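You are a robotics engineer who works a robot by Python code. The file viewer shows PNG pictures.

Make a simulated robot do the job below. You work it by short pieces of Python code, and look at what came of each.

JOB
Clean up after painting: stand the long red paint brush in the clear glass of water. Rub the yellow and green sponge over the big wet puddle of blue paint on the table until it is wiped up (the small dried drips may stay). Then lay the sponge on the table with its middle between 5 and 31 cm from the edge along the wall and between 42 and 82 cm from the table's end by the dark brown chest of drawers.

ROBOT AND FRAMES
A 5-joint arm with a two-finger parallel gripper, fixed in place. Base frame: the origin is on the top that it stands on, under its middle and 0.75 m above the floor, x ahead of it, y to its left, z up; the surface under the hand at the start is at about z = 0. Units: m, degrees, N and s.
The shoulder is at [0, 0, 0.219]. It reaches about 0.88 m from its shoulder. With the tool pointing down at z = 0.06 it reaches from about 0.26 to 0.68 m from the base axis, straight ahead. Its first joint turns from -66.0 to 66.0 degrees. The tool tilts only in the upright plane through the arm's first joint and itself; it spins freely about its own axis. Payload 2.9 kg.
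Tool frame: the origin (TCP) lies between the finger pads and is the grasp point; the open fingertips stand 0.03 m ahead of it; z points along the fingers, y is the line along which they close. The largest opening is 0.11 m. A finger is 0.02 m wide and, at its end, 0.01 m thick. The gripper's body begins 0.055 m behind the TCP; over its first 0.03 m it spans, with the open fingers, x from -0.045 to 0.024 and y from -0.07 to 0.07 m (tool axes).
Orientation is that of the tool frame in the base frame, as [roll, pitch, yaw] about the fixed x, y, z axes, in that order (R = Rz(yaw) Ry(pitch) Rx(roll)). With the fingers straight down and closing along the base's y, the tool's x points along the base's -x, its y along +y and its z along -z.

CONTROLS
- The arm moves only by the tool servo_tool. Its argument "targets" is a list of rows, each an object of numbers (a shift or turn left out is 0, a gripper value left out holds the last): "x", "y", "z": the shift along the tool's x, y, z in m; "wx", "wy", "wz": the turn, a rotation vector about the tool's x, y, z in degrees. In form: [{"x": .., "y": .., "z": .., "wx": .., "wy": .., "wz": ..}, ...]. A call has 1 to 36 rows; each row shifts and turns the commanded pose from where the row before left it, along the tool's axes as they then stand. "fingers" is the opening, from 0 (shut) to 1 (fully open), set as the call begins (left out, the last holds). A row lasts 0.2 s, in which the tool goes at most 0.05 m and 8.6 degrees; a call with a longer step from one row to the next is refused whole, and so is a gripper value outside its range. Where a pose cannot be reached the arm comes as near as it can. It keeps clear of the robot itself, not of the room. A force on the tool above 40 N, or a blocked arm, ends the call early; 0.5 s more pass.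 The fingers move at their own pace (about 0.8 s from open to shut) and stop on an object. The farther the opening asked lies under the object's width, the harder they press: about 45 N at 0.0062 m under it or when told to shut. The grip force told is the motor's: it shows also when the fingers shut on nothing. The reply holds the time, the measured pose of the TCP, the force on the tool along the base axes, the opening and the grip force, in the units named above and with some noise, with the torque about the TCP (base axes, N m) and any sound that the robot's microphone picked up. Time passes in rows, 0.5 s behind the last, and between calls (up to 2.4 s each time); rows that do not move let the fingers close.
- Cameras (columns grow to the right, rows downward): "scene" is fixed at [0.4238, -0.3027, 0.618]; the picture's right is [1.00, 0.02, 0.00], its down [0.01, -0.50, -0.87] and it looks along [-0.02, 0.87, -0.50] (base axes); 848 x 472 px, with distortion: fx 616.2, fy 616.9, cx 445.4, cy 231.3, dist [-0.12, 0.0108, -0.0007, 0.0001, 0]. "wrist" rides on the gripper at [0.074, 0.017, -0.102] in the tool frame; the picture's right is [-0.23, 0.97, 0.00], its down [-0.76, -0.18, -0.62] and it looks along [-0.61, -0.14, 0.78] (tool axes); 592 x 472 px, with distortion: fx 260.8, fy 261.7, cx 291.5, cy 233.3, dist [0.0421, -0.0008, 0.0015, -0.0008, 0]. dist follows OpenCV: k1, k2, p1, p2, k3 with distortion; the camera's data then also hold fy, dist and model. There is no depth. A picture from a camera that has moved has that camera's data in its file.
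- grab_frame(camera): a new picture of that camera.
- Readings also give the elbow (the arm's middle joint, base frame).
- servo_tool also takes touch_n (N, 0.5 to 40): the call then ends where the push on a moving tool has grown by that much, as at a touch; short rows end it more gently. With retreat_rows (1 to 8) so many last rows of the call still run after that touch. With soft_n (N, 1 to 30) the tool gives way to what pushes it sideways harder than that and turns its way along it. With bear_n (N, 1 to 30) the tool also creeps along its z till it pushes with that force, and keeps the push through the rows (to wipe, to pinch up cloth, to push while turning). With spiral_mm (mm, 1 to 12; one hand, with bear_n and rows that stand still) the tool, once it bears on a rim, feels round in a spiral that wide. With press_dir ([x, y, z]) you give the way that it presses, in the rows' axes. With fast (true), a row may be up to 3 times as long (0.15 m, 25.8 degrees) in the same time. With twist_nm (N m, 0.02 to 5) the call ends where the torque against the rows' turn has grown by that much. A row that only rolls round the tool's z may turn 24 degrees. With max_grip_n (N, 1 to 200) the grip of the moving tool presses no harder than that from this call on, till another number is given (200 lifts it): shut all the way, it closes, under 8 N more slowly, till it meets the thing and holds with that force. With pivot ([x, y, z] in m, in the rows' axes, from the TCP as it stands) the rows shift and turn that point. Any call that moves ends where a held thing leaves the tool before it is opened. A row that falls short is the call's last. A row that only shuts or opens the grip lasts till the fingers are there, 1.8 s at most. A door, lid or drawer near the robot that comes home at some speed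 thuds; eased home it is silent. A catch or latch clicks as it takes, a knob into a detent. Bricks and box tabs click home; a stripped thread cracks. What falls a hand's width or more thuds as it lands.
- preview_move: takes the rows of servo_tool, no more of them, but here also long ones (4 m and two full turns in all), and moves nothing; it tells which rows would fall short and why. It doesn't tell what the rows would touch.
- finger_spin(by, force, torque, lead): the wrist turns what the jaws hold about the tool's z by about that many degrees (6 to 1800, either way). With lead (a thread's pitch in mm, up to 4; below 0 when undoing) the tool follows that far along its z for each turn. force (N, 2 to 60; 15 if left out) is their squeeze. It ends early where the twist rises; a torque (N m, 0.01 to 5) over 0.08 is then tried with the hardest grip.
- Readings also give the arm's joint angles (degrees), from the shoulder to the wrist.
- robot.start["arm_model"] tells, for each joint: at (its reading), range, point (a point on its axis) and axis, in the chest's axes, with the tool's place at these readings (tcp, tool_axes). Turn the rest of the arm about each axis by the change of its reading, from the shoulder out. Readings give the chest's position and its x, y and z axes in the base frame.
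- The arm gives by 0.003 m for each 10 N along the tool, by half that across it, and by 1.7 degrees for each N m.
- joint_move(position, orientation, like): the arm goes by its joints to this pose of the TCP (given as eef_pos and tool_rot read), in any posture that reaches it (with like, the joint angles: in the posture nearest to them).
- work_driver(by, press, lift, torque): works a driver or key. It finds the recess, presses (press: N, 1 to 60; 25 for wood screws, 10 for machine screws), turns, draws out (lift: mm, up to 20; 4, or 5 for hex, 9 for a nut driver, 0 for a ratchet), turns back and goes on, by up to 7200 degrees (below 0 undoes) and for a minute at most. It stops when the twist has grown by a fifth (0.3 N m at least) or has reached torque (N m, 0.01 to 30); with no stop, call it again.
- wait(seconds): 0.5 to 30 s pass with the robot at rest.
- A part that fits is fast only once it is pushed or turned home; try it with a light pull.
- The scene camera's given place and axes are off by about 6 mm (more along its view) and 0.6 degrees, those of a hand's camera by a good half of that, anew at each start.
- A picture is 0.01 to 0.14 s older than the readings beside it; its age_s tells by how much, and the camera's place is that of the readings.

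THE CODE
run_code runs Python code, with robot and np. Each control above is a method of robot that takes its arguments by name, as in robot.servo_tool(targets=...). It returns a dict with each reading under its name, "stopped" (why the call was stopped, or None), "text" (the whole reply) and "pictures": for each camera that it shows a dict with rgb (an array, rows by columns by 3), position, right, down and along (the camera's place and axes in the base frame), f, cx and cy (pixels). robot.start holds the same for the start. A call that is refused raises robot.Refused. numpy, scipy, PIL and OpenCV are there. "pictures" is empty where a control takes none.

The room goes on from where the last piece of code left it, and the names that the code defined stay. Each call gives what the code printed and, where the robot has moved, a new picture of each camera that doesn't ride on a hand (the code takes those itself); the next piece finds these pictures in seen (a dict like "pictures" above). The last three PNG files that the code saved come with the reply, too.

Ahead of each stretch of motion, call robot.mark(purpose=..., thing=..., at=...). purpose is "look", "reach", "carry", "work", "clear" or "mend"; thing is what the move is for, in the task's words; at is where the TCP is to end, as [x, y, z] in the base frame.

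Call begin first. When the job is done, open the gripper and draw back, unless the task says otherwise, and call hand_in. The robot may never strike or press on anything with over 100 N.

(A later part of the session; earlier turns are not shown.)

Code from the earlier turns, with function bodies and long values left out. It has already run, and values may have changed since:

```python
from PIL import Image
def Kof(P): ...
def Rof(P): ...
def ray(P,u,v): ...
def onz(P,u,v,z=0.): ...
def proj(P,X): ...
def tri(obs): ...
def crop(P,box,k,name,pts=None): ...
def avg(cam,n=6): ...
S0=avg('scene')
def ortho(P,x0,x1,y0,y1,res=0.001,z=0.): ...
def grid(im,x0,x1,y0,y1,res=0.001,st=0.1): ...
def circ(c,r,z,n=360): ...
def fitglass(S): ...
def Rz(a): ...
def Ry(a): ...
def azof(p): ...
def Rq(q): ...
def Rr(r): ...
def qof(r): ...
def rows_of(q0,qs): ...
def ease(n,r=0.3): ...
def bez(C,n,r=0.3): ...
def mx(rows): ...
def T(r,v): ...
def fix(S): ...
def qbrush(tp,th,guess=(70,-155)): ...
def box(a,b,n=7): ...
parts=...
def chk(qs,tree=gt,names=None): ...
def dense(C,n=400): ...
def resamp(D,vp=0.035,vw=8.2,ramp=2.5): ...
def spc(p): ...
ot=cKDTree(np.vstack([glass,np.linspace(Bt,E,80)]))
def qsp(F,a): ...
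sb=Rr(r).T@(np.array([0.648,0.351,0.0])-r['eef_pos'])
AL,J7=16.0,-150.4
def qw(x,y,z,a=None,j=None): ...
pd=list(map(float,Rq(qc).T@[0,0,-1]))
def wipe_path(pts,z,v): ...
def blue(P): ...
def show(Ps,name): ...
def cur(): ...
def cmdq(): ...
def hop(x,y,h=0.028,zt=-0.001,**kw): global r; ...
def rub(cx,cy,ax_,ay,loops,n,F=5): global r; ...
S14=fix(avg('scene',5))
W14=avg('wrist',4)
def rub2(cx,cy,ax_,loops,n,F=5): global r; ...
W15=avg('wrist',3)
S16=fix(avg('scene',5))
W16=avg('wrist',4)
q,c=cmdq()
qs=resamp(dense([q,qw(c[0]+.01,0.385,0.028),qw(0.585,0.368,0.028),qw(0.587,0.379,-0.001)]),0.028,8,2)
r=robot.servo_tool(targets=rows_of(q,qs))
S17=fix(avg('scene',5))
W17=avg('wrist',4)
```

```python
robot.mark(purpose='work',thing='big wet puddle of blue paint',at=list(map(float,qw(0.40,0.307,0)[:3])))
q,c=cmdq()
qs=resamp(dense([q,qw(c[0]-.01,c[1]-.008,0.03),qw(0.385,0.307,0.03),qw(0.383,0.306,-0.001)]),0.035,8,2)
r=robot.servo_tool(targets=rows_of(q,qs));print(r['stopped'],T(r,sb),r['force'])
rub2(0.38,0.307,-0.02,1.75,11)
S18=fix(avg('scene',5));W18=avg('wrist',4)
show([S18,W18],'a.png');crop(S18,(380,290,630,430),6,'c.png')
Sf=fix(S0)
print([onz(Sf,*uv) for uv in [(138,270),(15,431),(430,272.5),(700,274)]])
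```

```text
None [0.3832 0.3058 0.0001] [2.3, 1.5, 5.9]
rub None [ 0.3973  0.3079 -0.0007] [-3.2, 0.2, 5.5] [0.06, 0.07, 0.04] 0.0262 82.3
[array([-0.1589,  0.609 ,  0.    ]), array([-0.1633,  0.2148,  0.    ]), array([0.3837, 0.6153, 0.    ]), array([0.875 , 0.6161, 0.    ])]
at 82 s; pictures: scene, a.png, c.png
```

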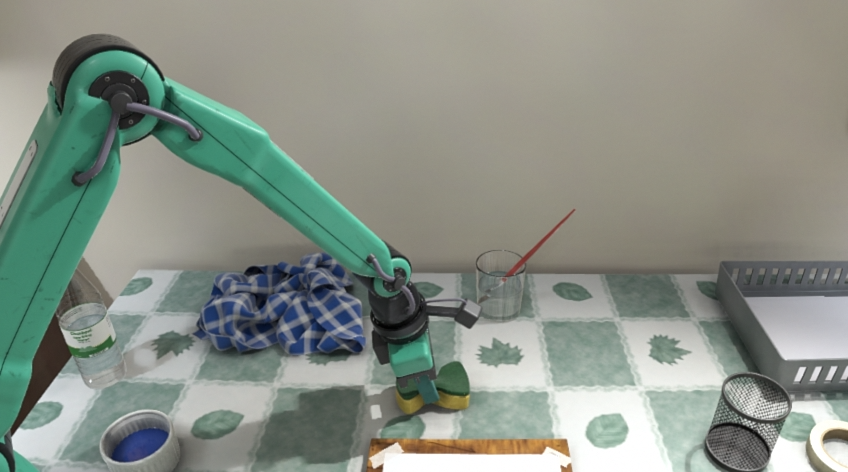

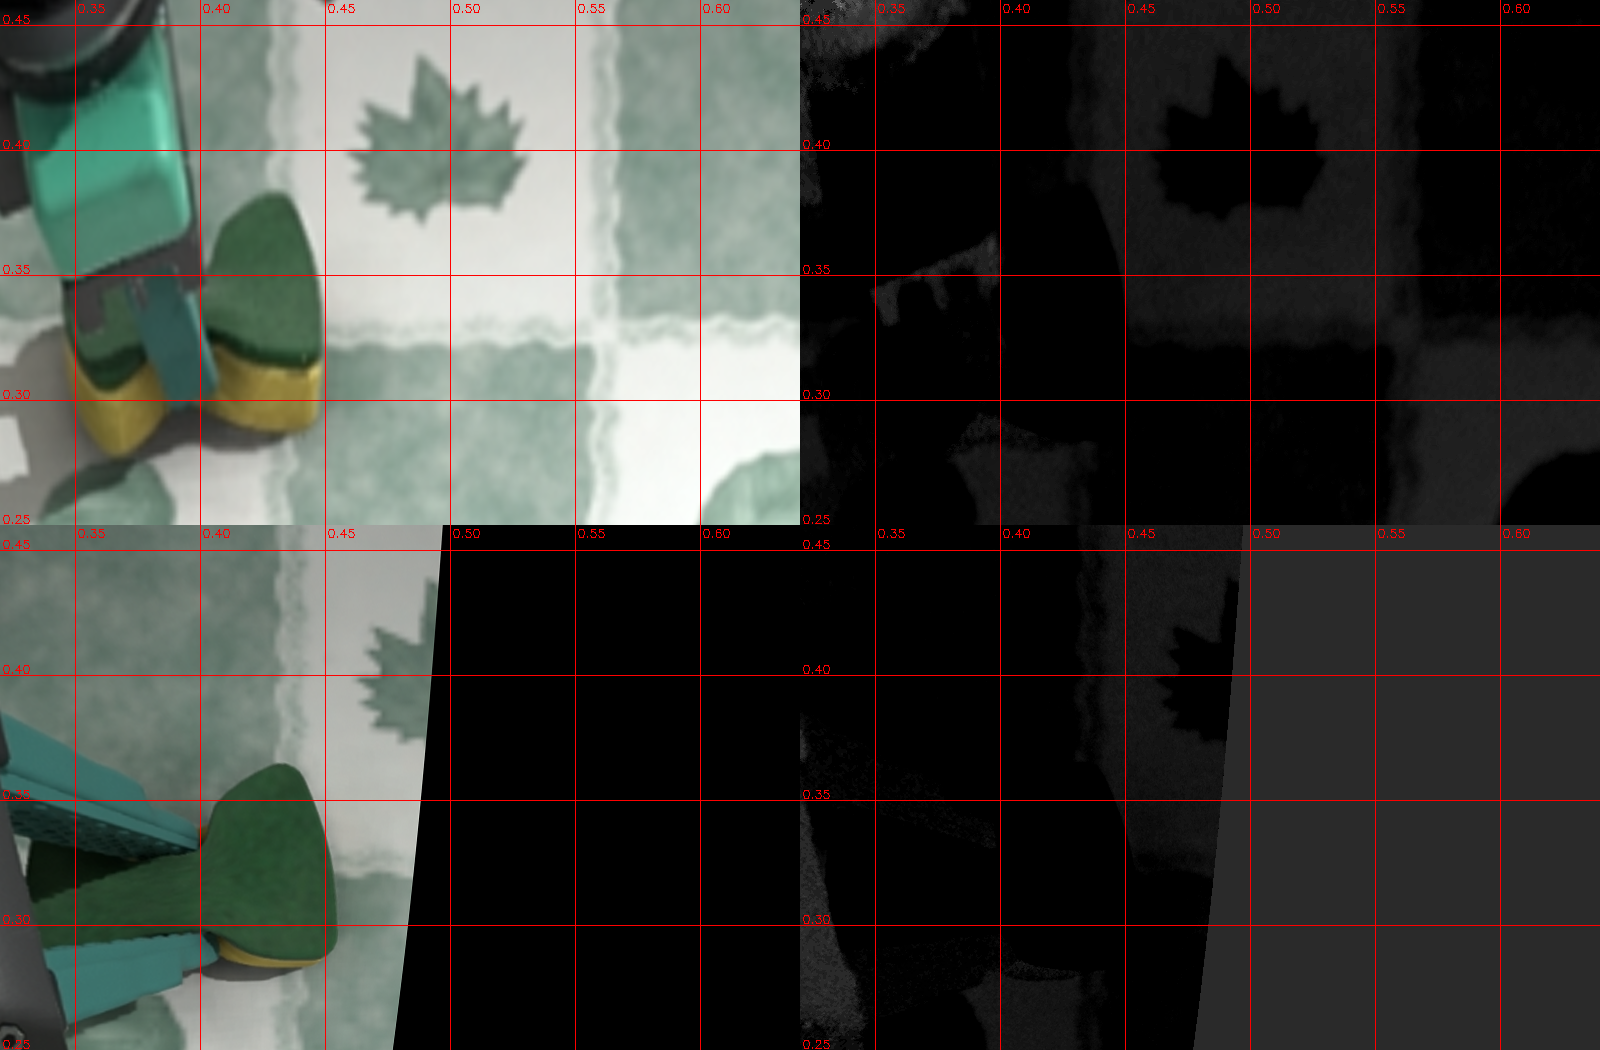

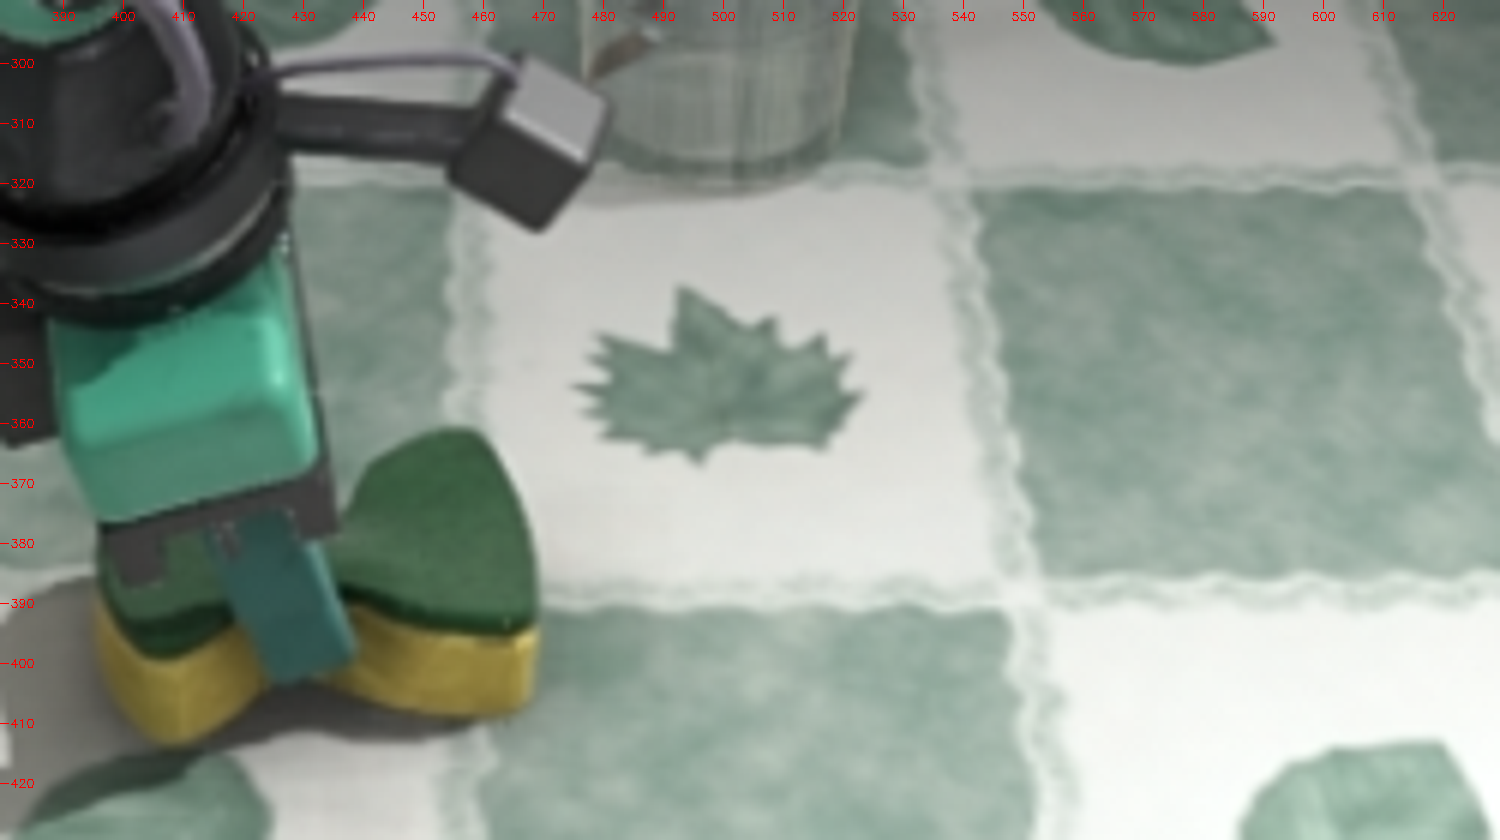

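```python
qf=qw(0.41,0.41,0.0008)
robot.mark(purpose='carry',thing='yellow and green sponge',at=list(map(float,qf[:3])))
q,c=cmdq()
qs=resamp(dense([q,qw(c[0],c[1],0.04),qw(0.41,0.41,0.045),qf]),0.025,8,3)
r=robot.servo_tool(targets=rows_of(q,qs));print(r['stopped'],T(r,sb),r['force'])
S19=fix(avg('scene',5));crop(S19,(350,290,600,430),6,'c.png')
```

```text
None [0.4114 0.4087 0.0029] [-1.1, -0.9, 4.5]
at 84 s; pictures: scene, c.png
```

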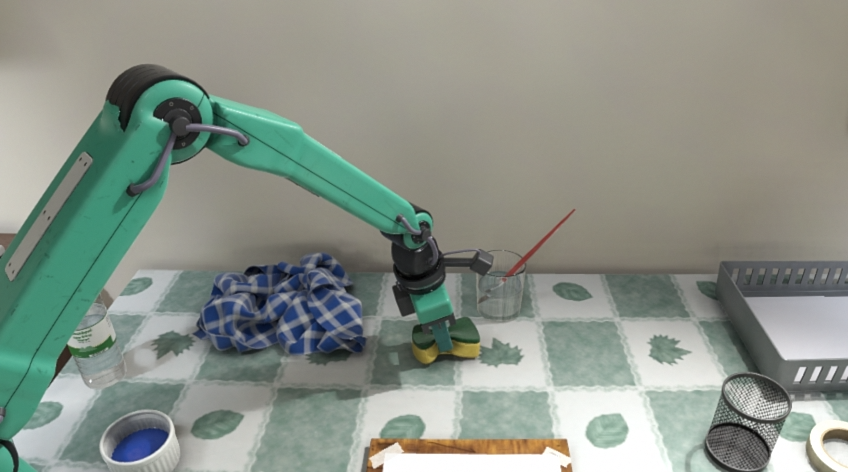

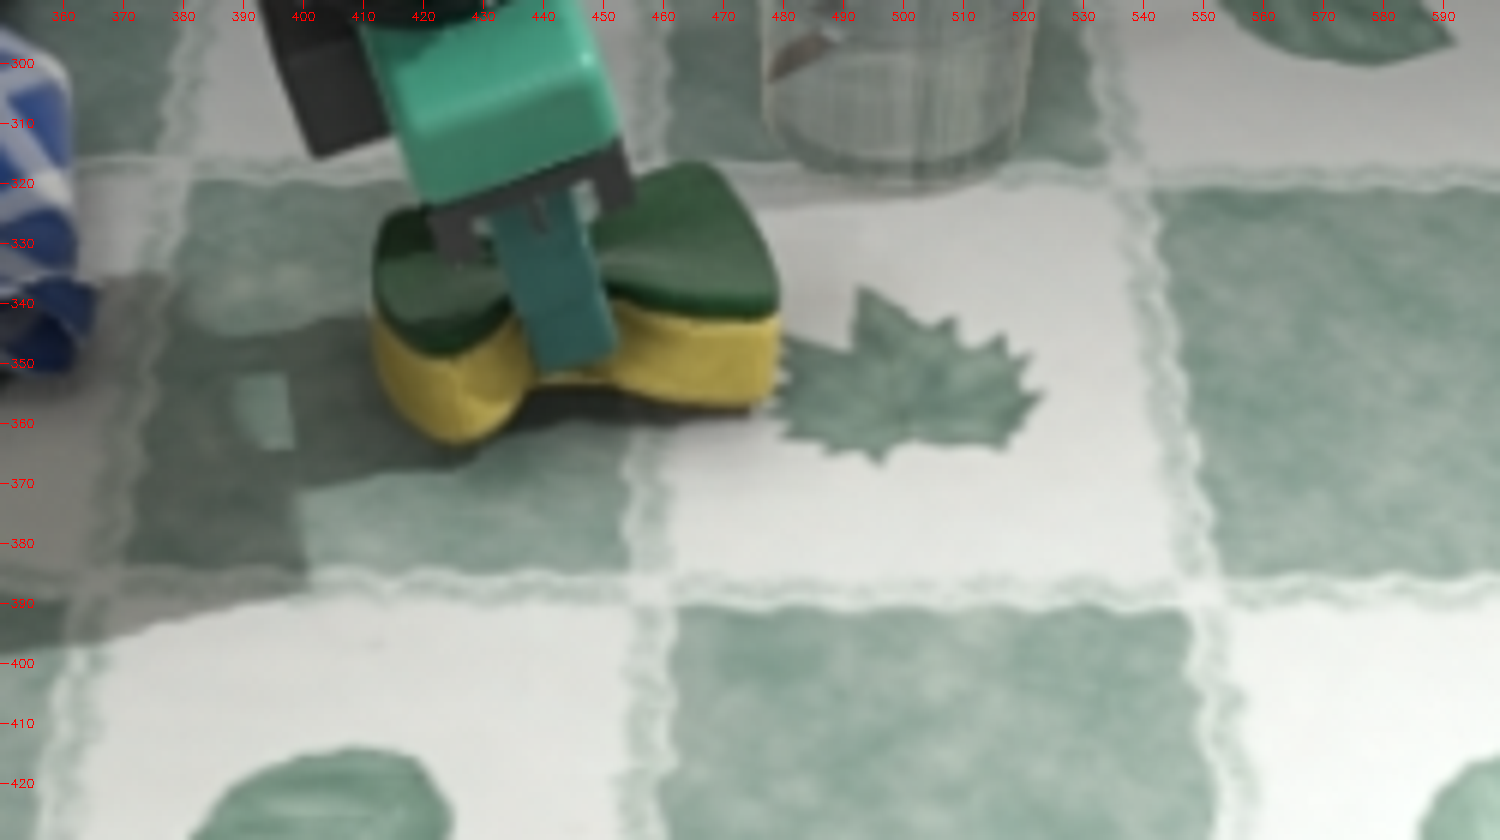

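```python
qz=np.array([0.36,0.33,0.22,10,J7])
robot.mark(purpose='clear',thing='yellow and green sponge',at=list(map(float,qz[:3])))
r=robot.servo_tool(targets=[{}],fingers=0.9);print(r['gripper_width'],r['finger_force'],r['force'])
if r['gripper_width']>0.085:
    qm=qf.copy();qm[:3]-=0.1*Rq(qf)[:,2]
    r=robot.servo_tool(targets=rows_of(qf,resamp(dense([qf,qm,qz]),0.035)));print(r['text'])
S20=fix(avg('scene',6));W20=avg('wrist',4)
crop(S20,(340,190,660,440),4,'a.png');crop(W20,(0,0,592,330),3,'b.png')
d=np.abs(S20['rgb'].astype(float)-S0['rgb']*(S20['rgb'].mean()/S0['rgb'].mean()))
Image.fromarray(np.clip(d*3,0,255).astype(np.uint8)).resize((1696,944)).save('c.png')
```

```text
0.099 0.0 [-0.5, 0.1, 0.0]
t: 88.5
eef_pos: [0.3626, 0.3275, 0.2203]
tool_rot: [-175.0, -9.0, 12.5]
force: [-0.2, 0.0, -0.7]
ft_torque: [0.05, -0.01, -0.02]
gripper_width: 0.099
finger_force: 0.0
joint angles: [-42.2, 17.9, 0.0, 96.9, 0.0, 55.1, -150.7]
elbow: [0.0987, 0.0922, 0.5329]
joints allow a turn about the tool's z of: [320.0, -20.0]
chest position: [0.0003, 0.0013, 0.2189]
chest axes: [[1.0, 0.0, 0.0], [0.0, 1.0, 0.0], [0.0, 0.0, 1.0]]
at 88 s; pictures: scene, a.png, b.png, c.png
```

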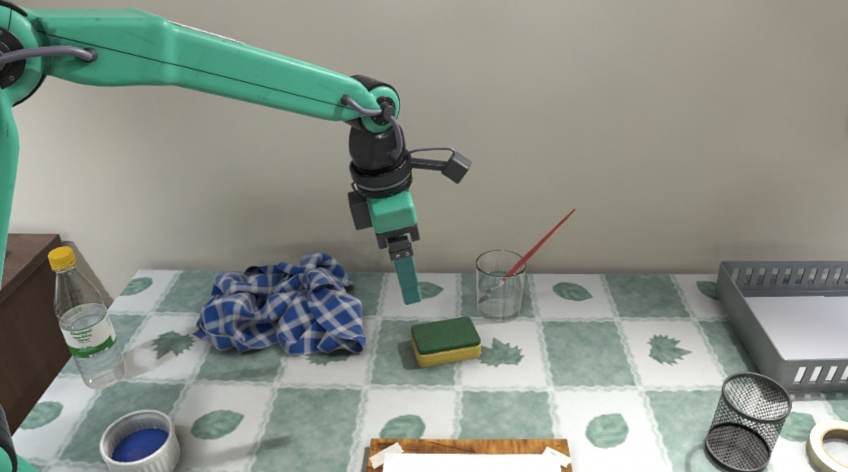

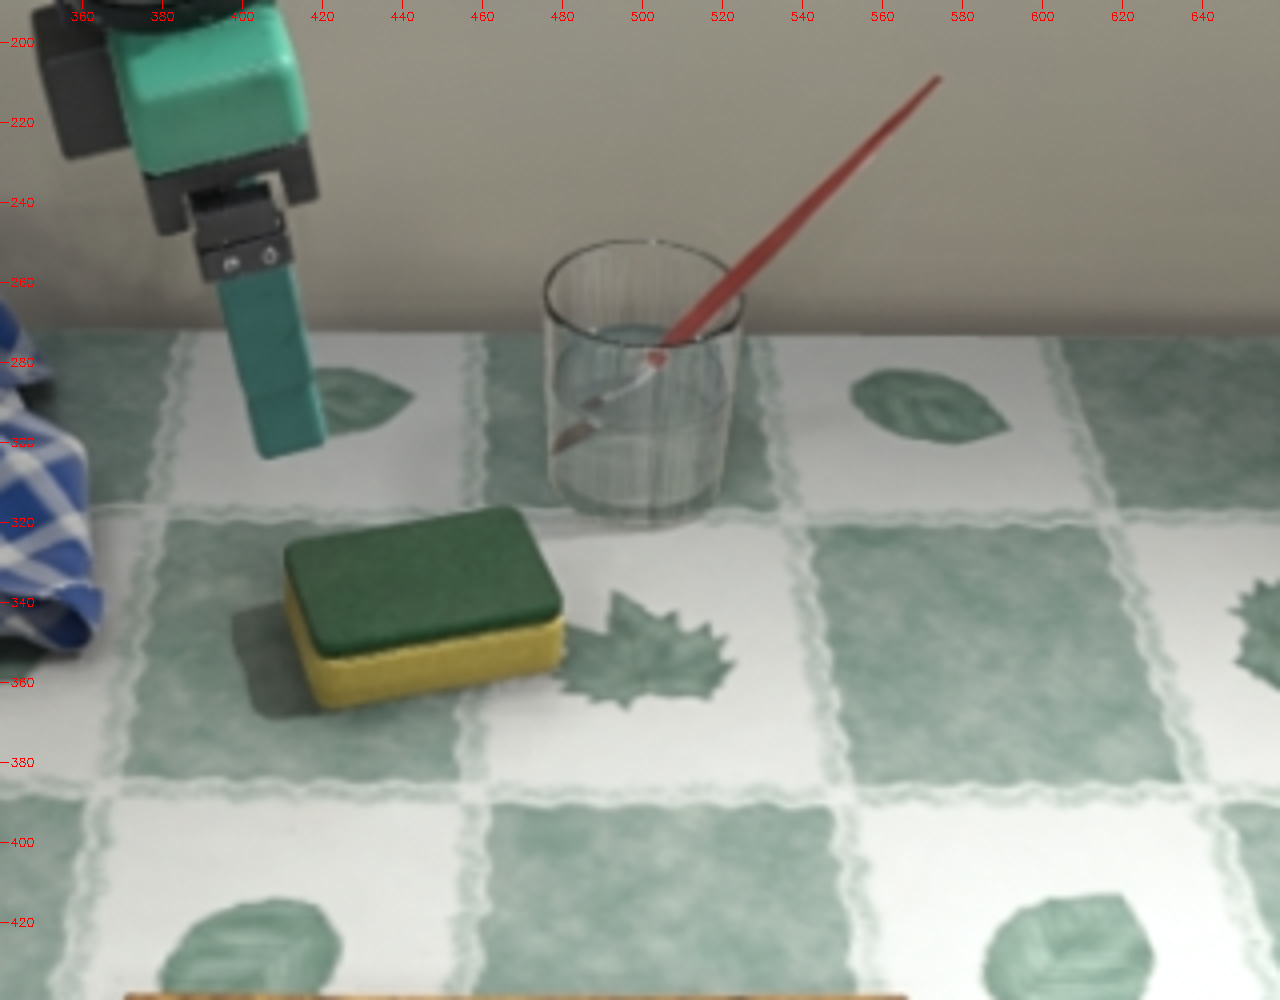

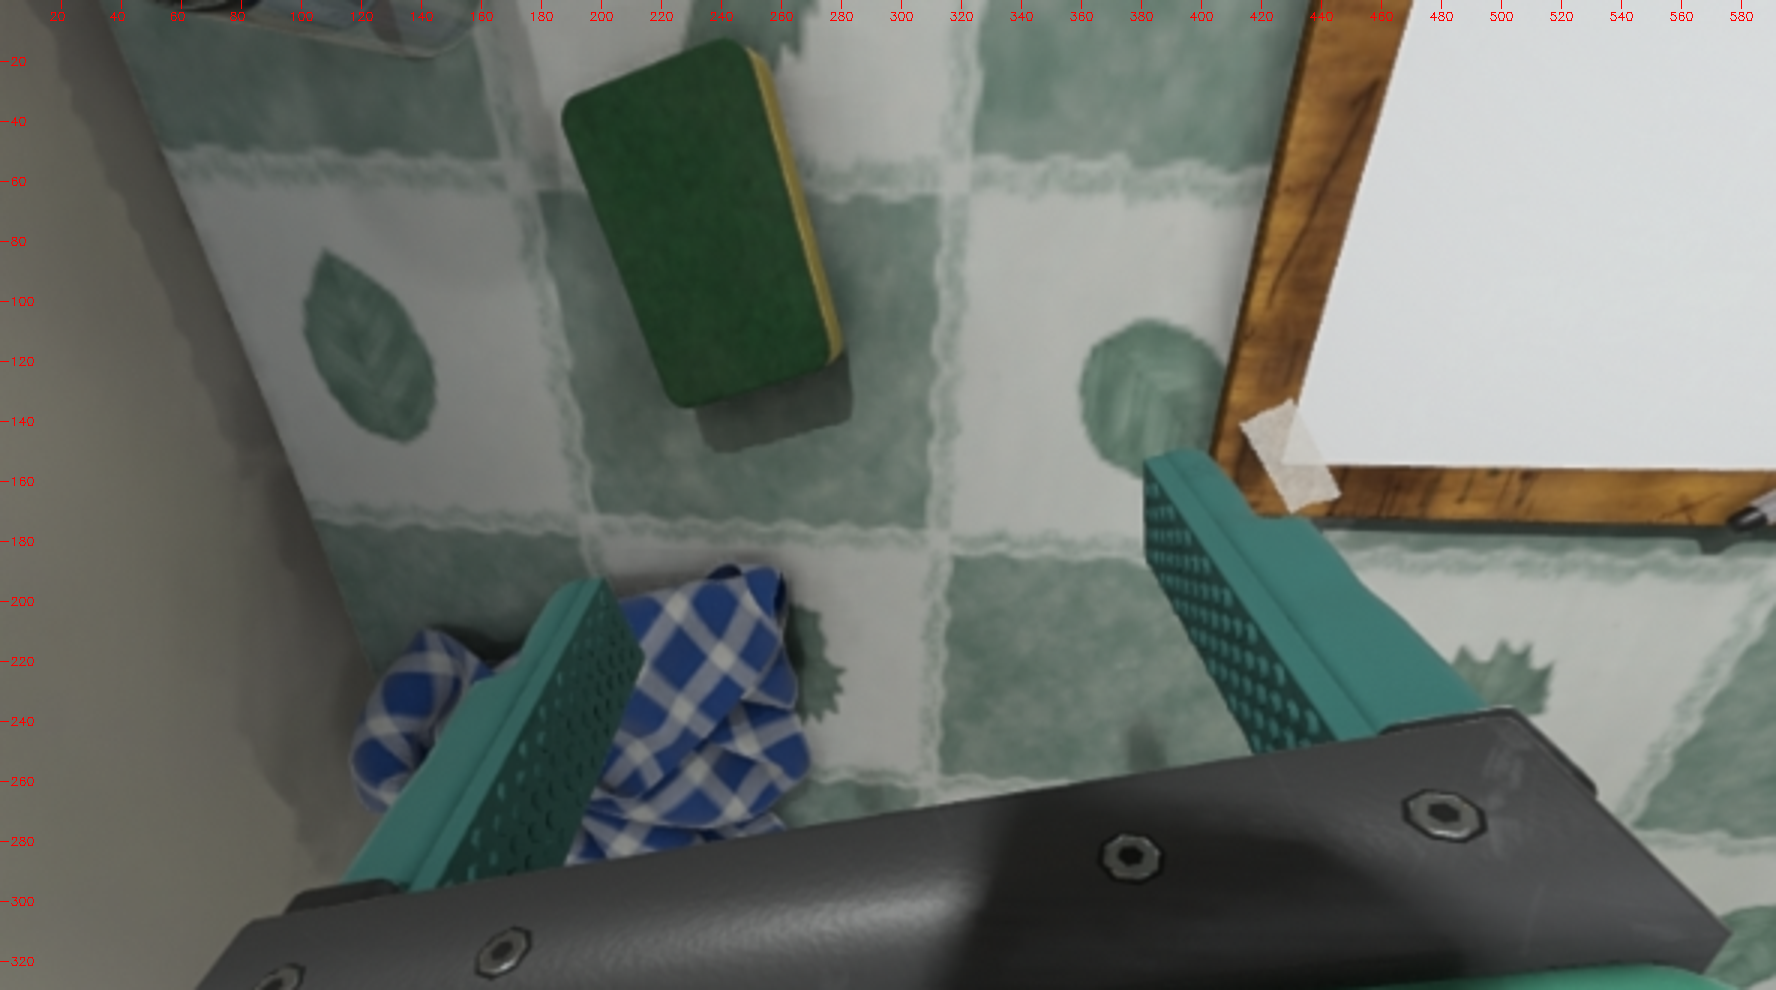

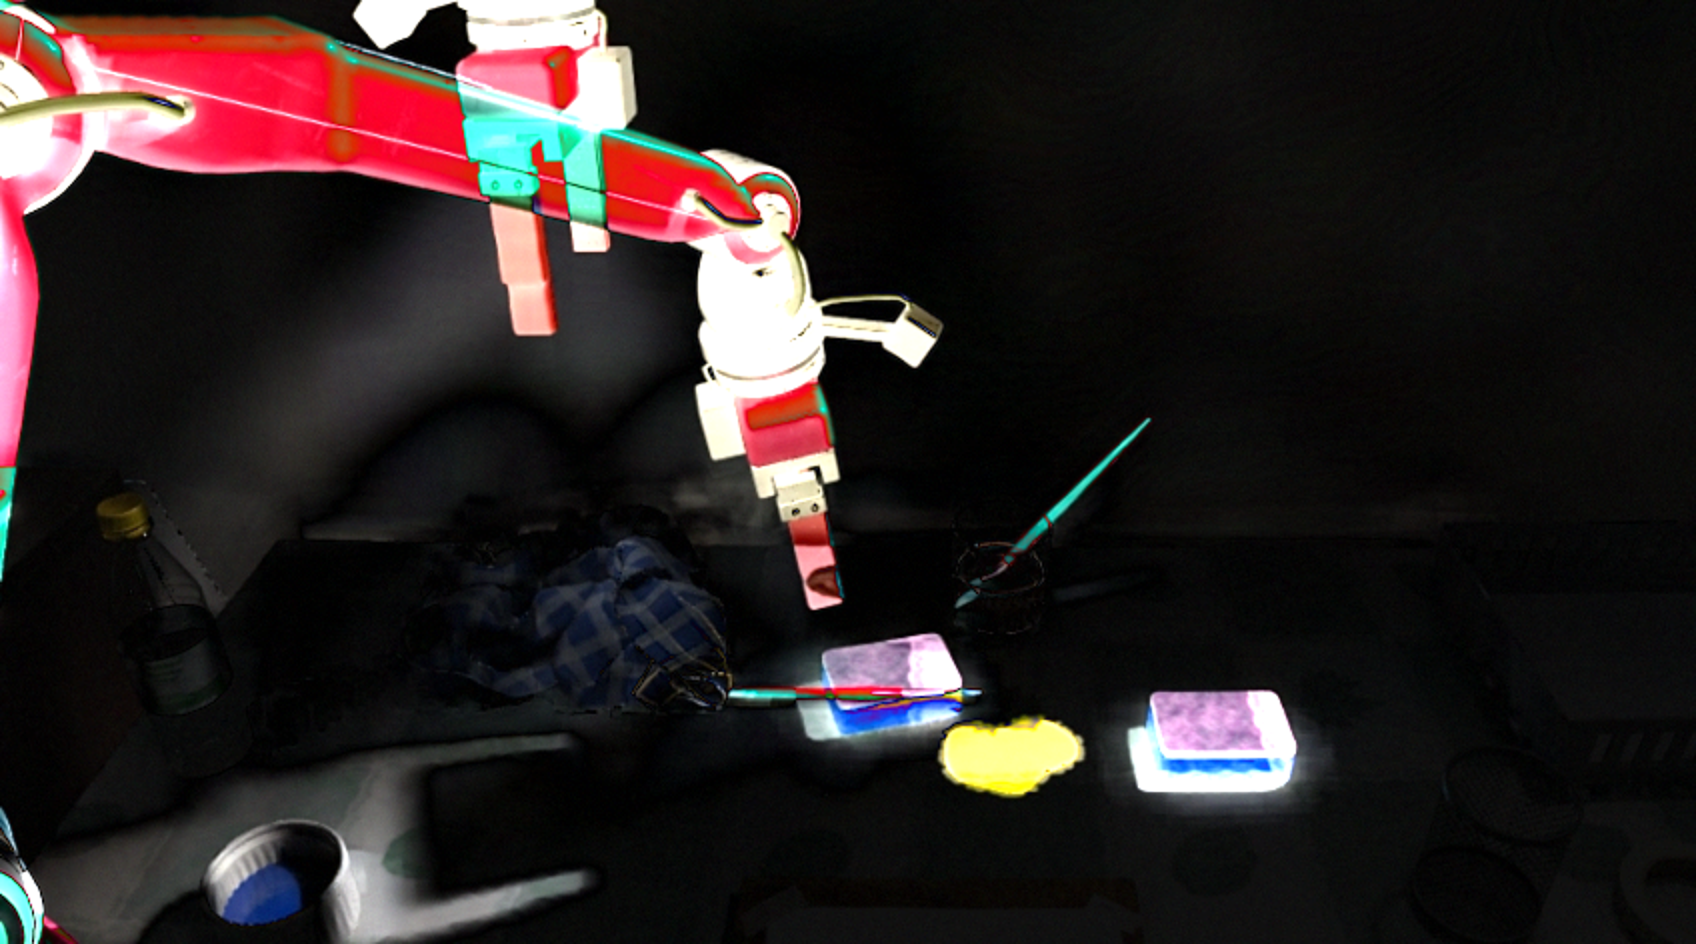

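```python
for P,uv in ((S20,(445,333.5)),(W20,(233,78))):
    m=onz(P,*uv,0.031);print(m,'from wall edge',round(0.617-m[1],3),'from end',round(m[0]+0.162,3))
```

```text
[0.4137 0.4082 0.031 ] from wall edge 0.209 from end 0.576
[0.4208 0.41   0.031 ] from wall edge 0.207 from end 0.583
at 88 s; pictures: none, as the robot has not moved
```

Request:
hand_in()

```text
Handed in.
```

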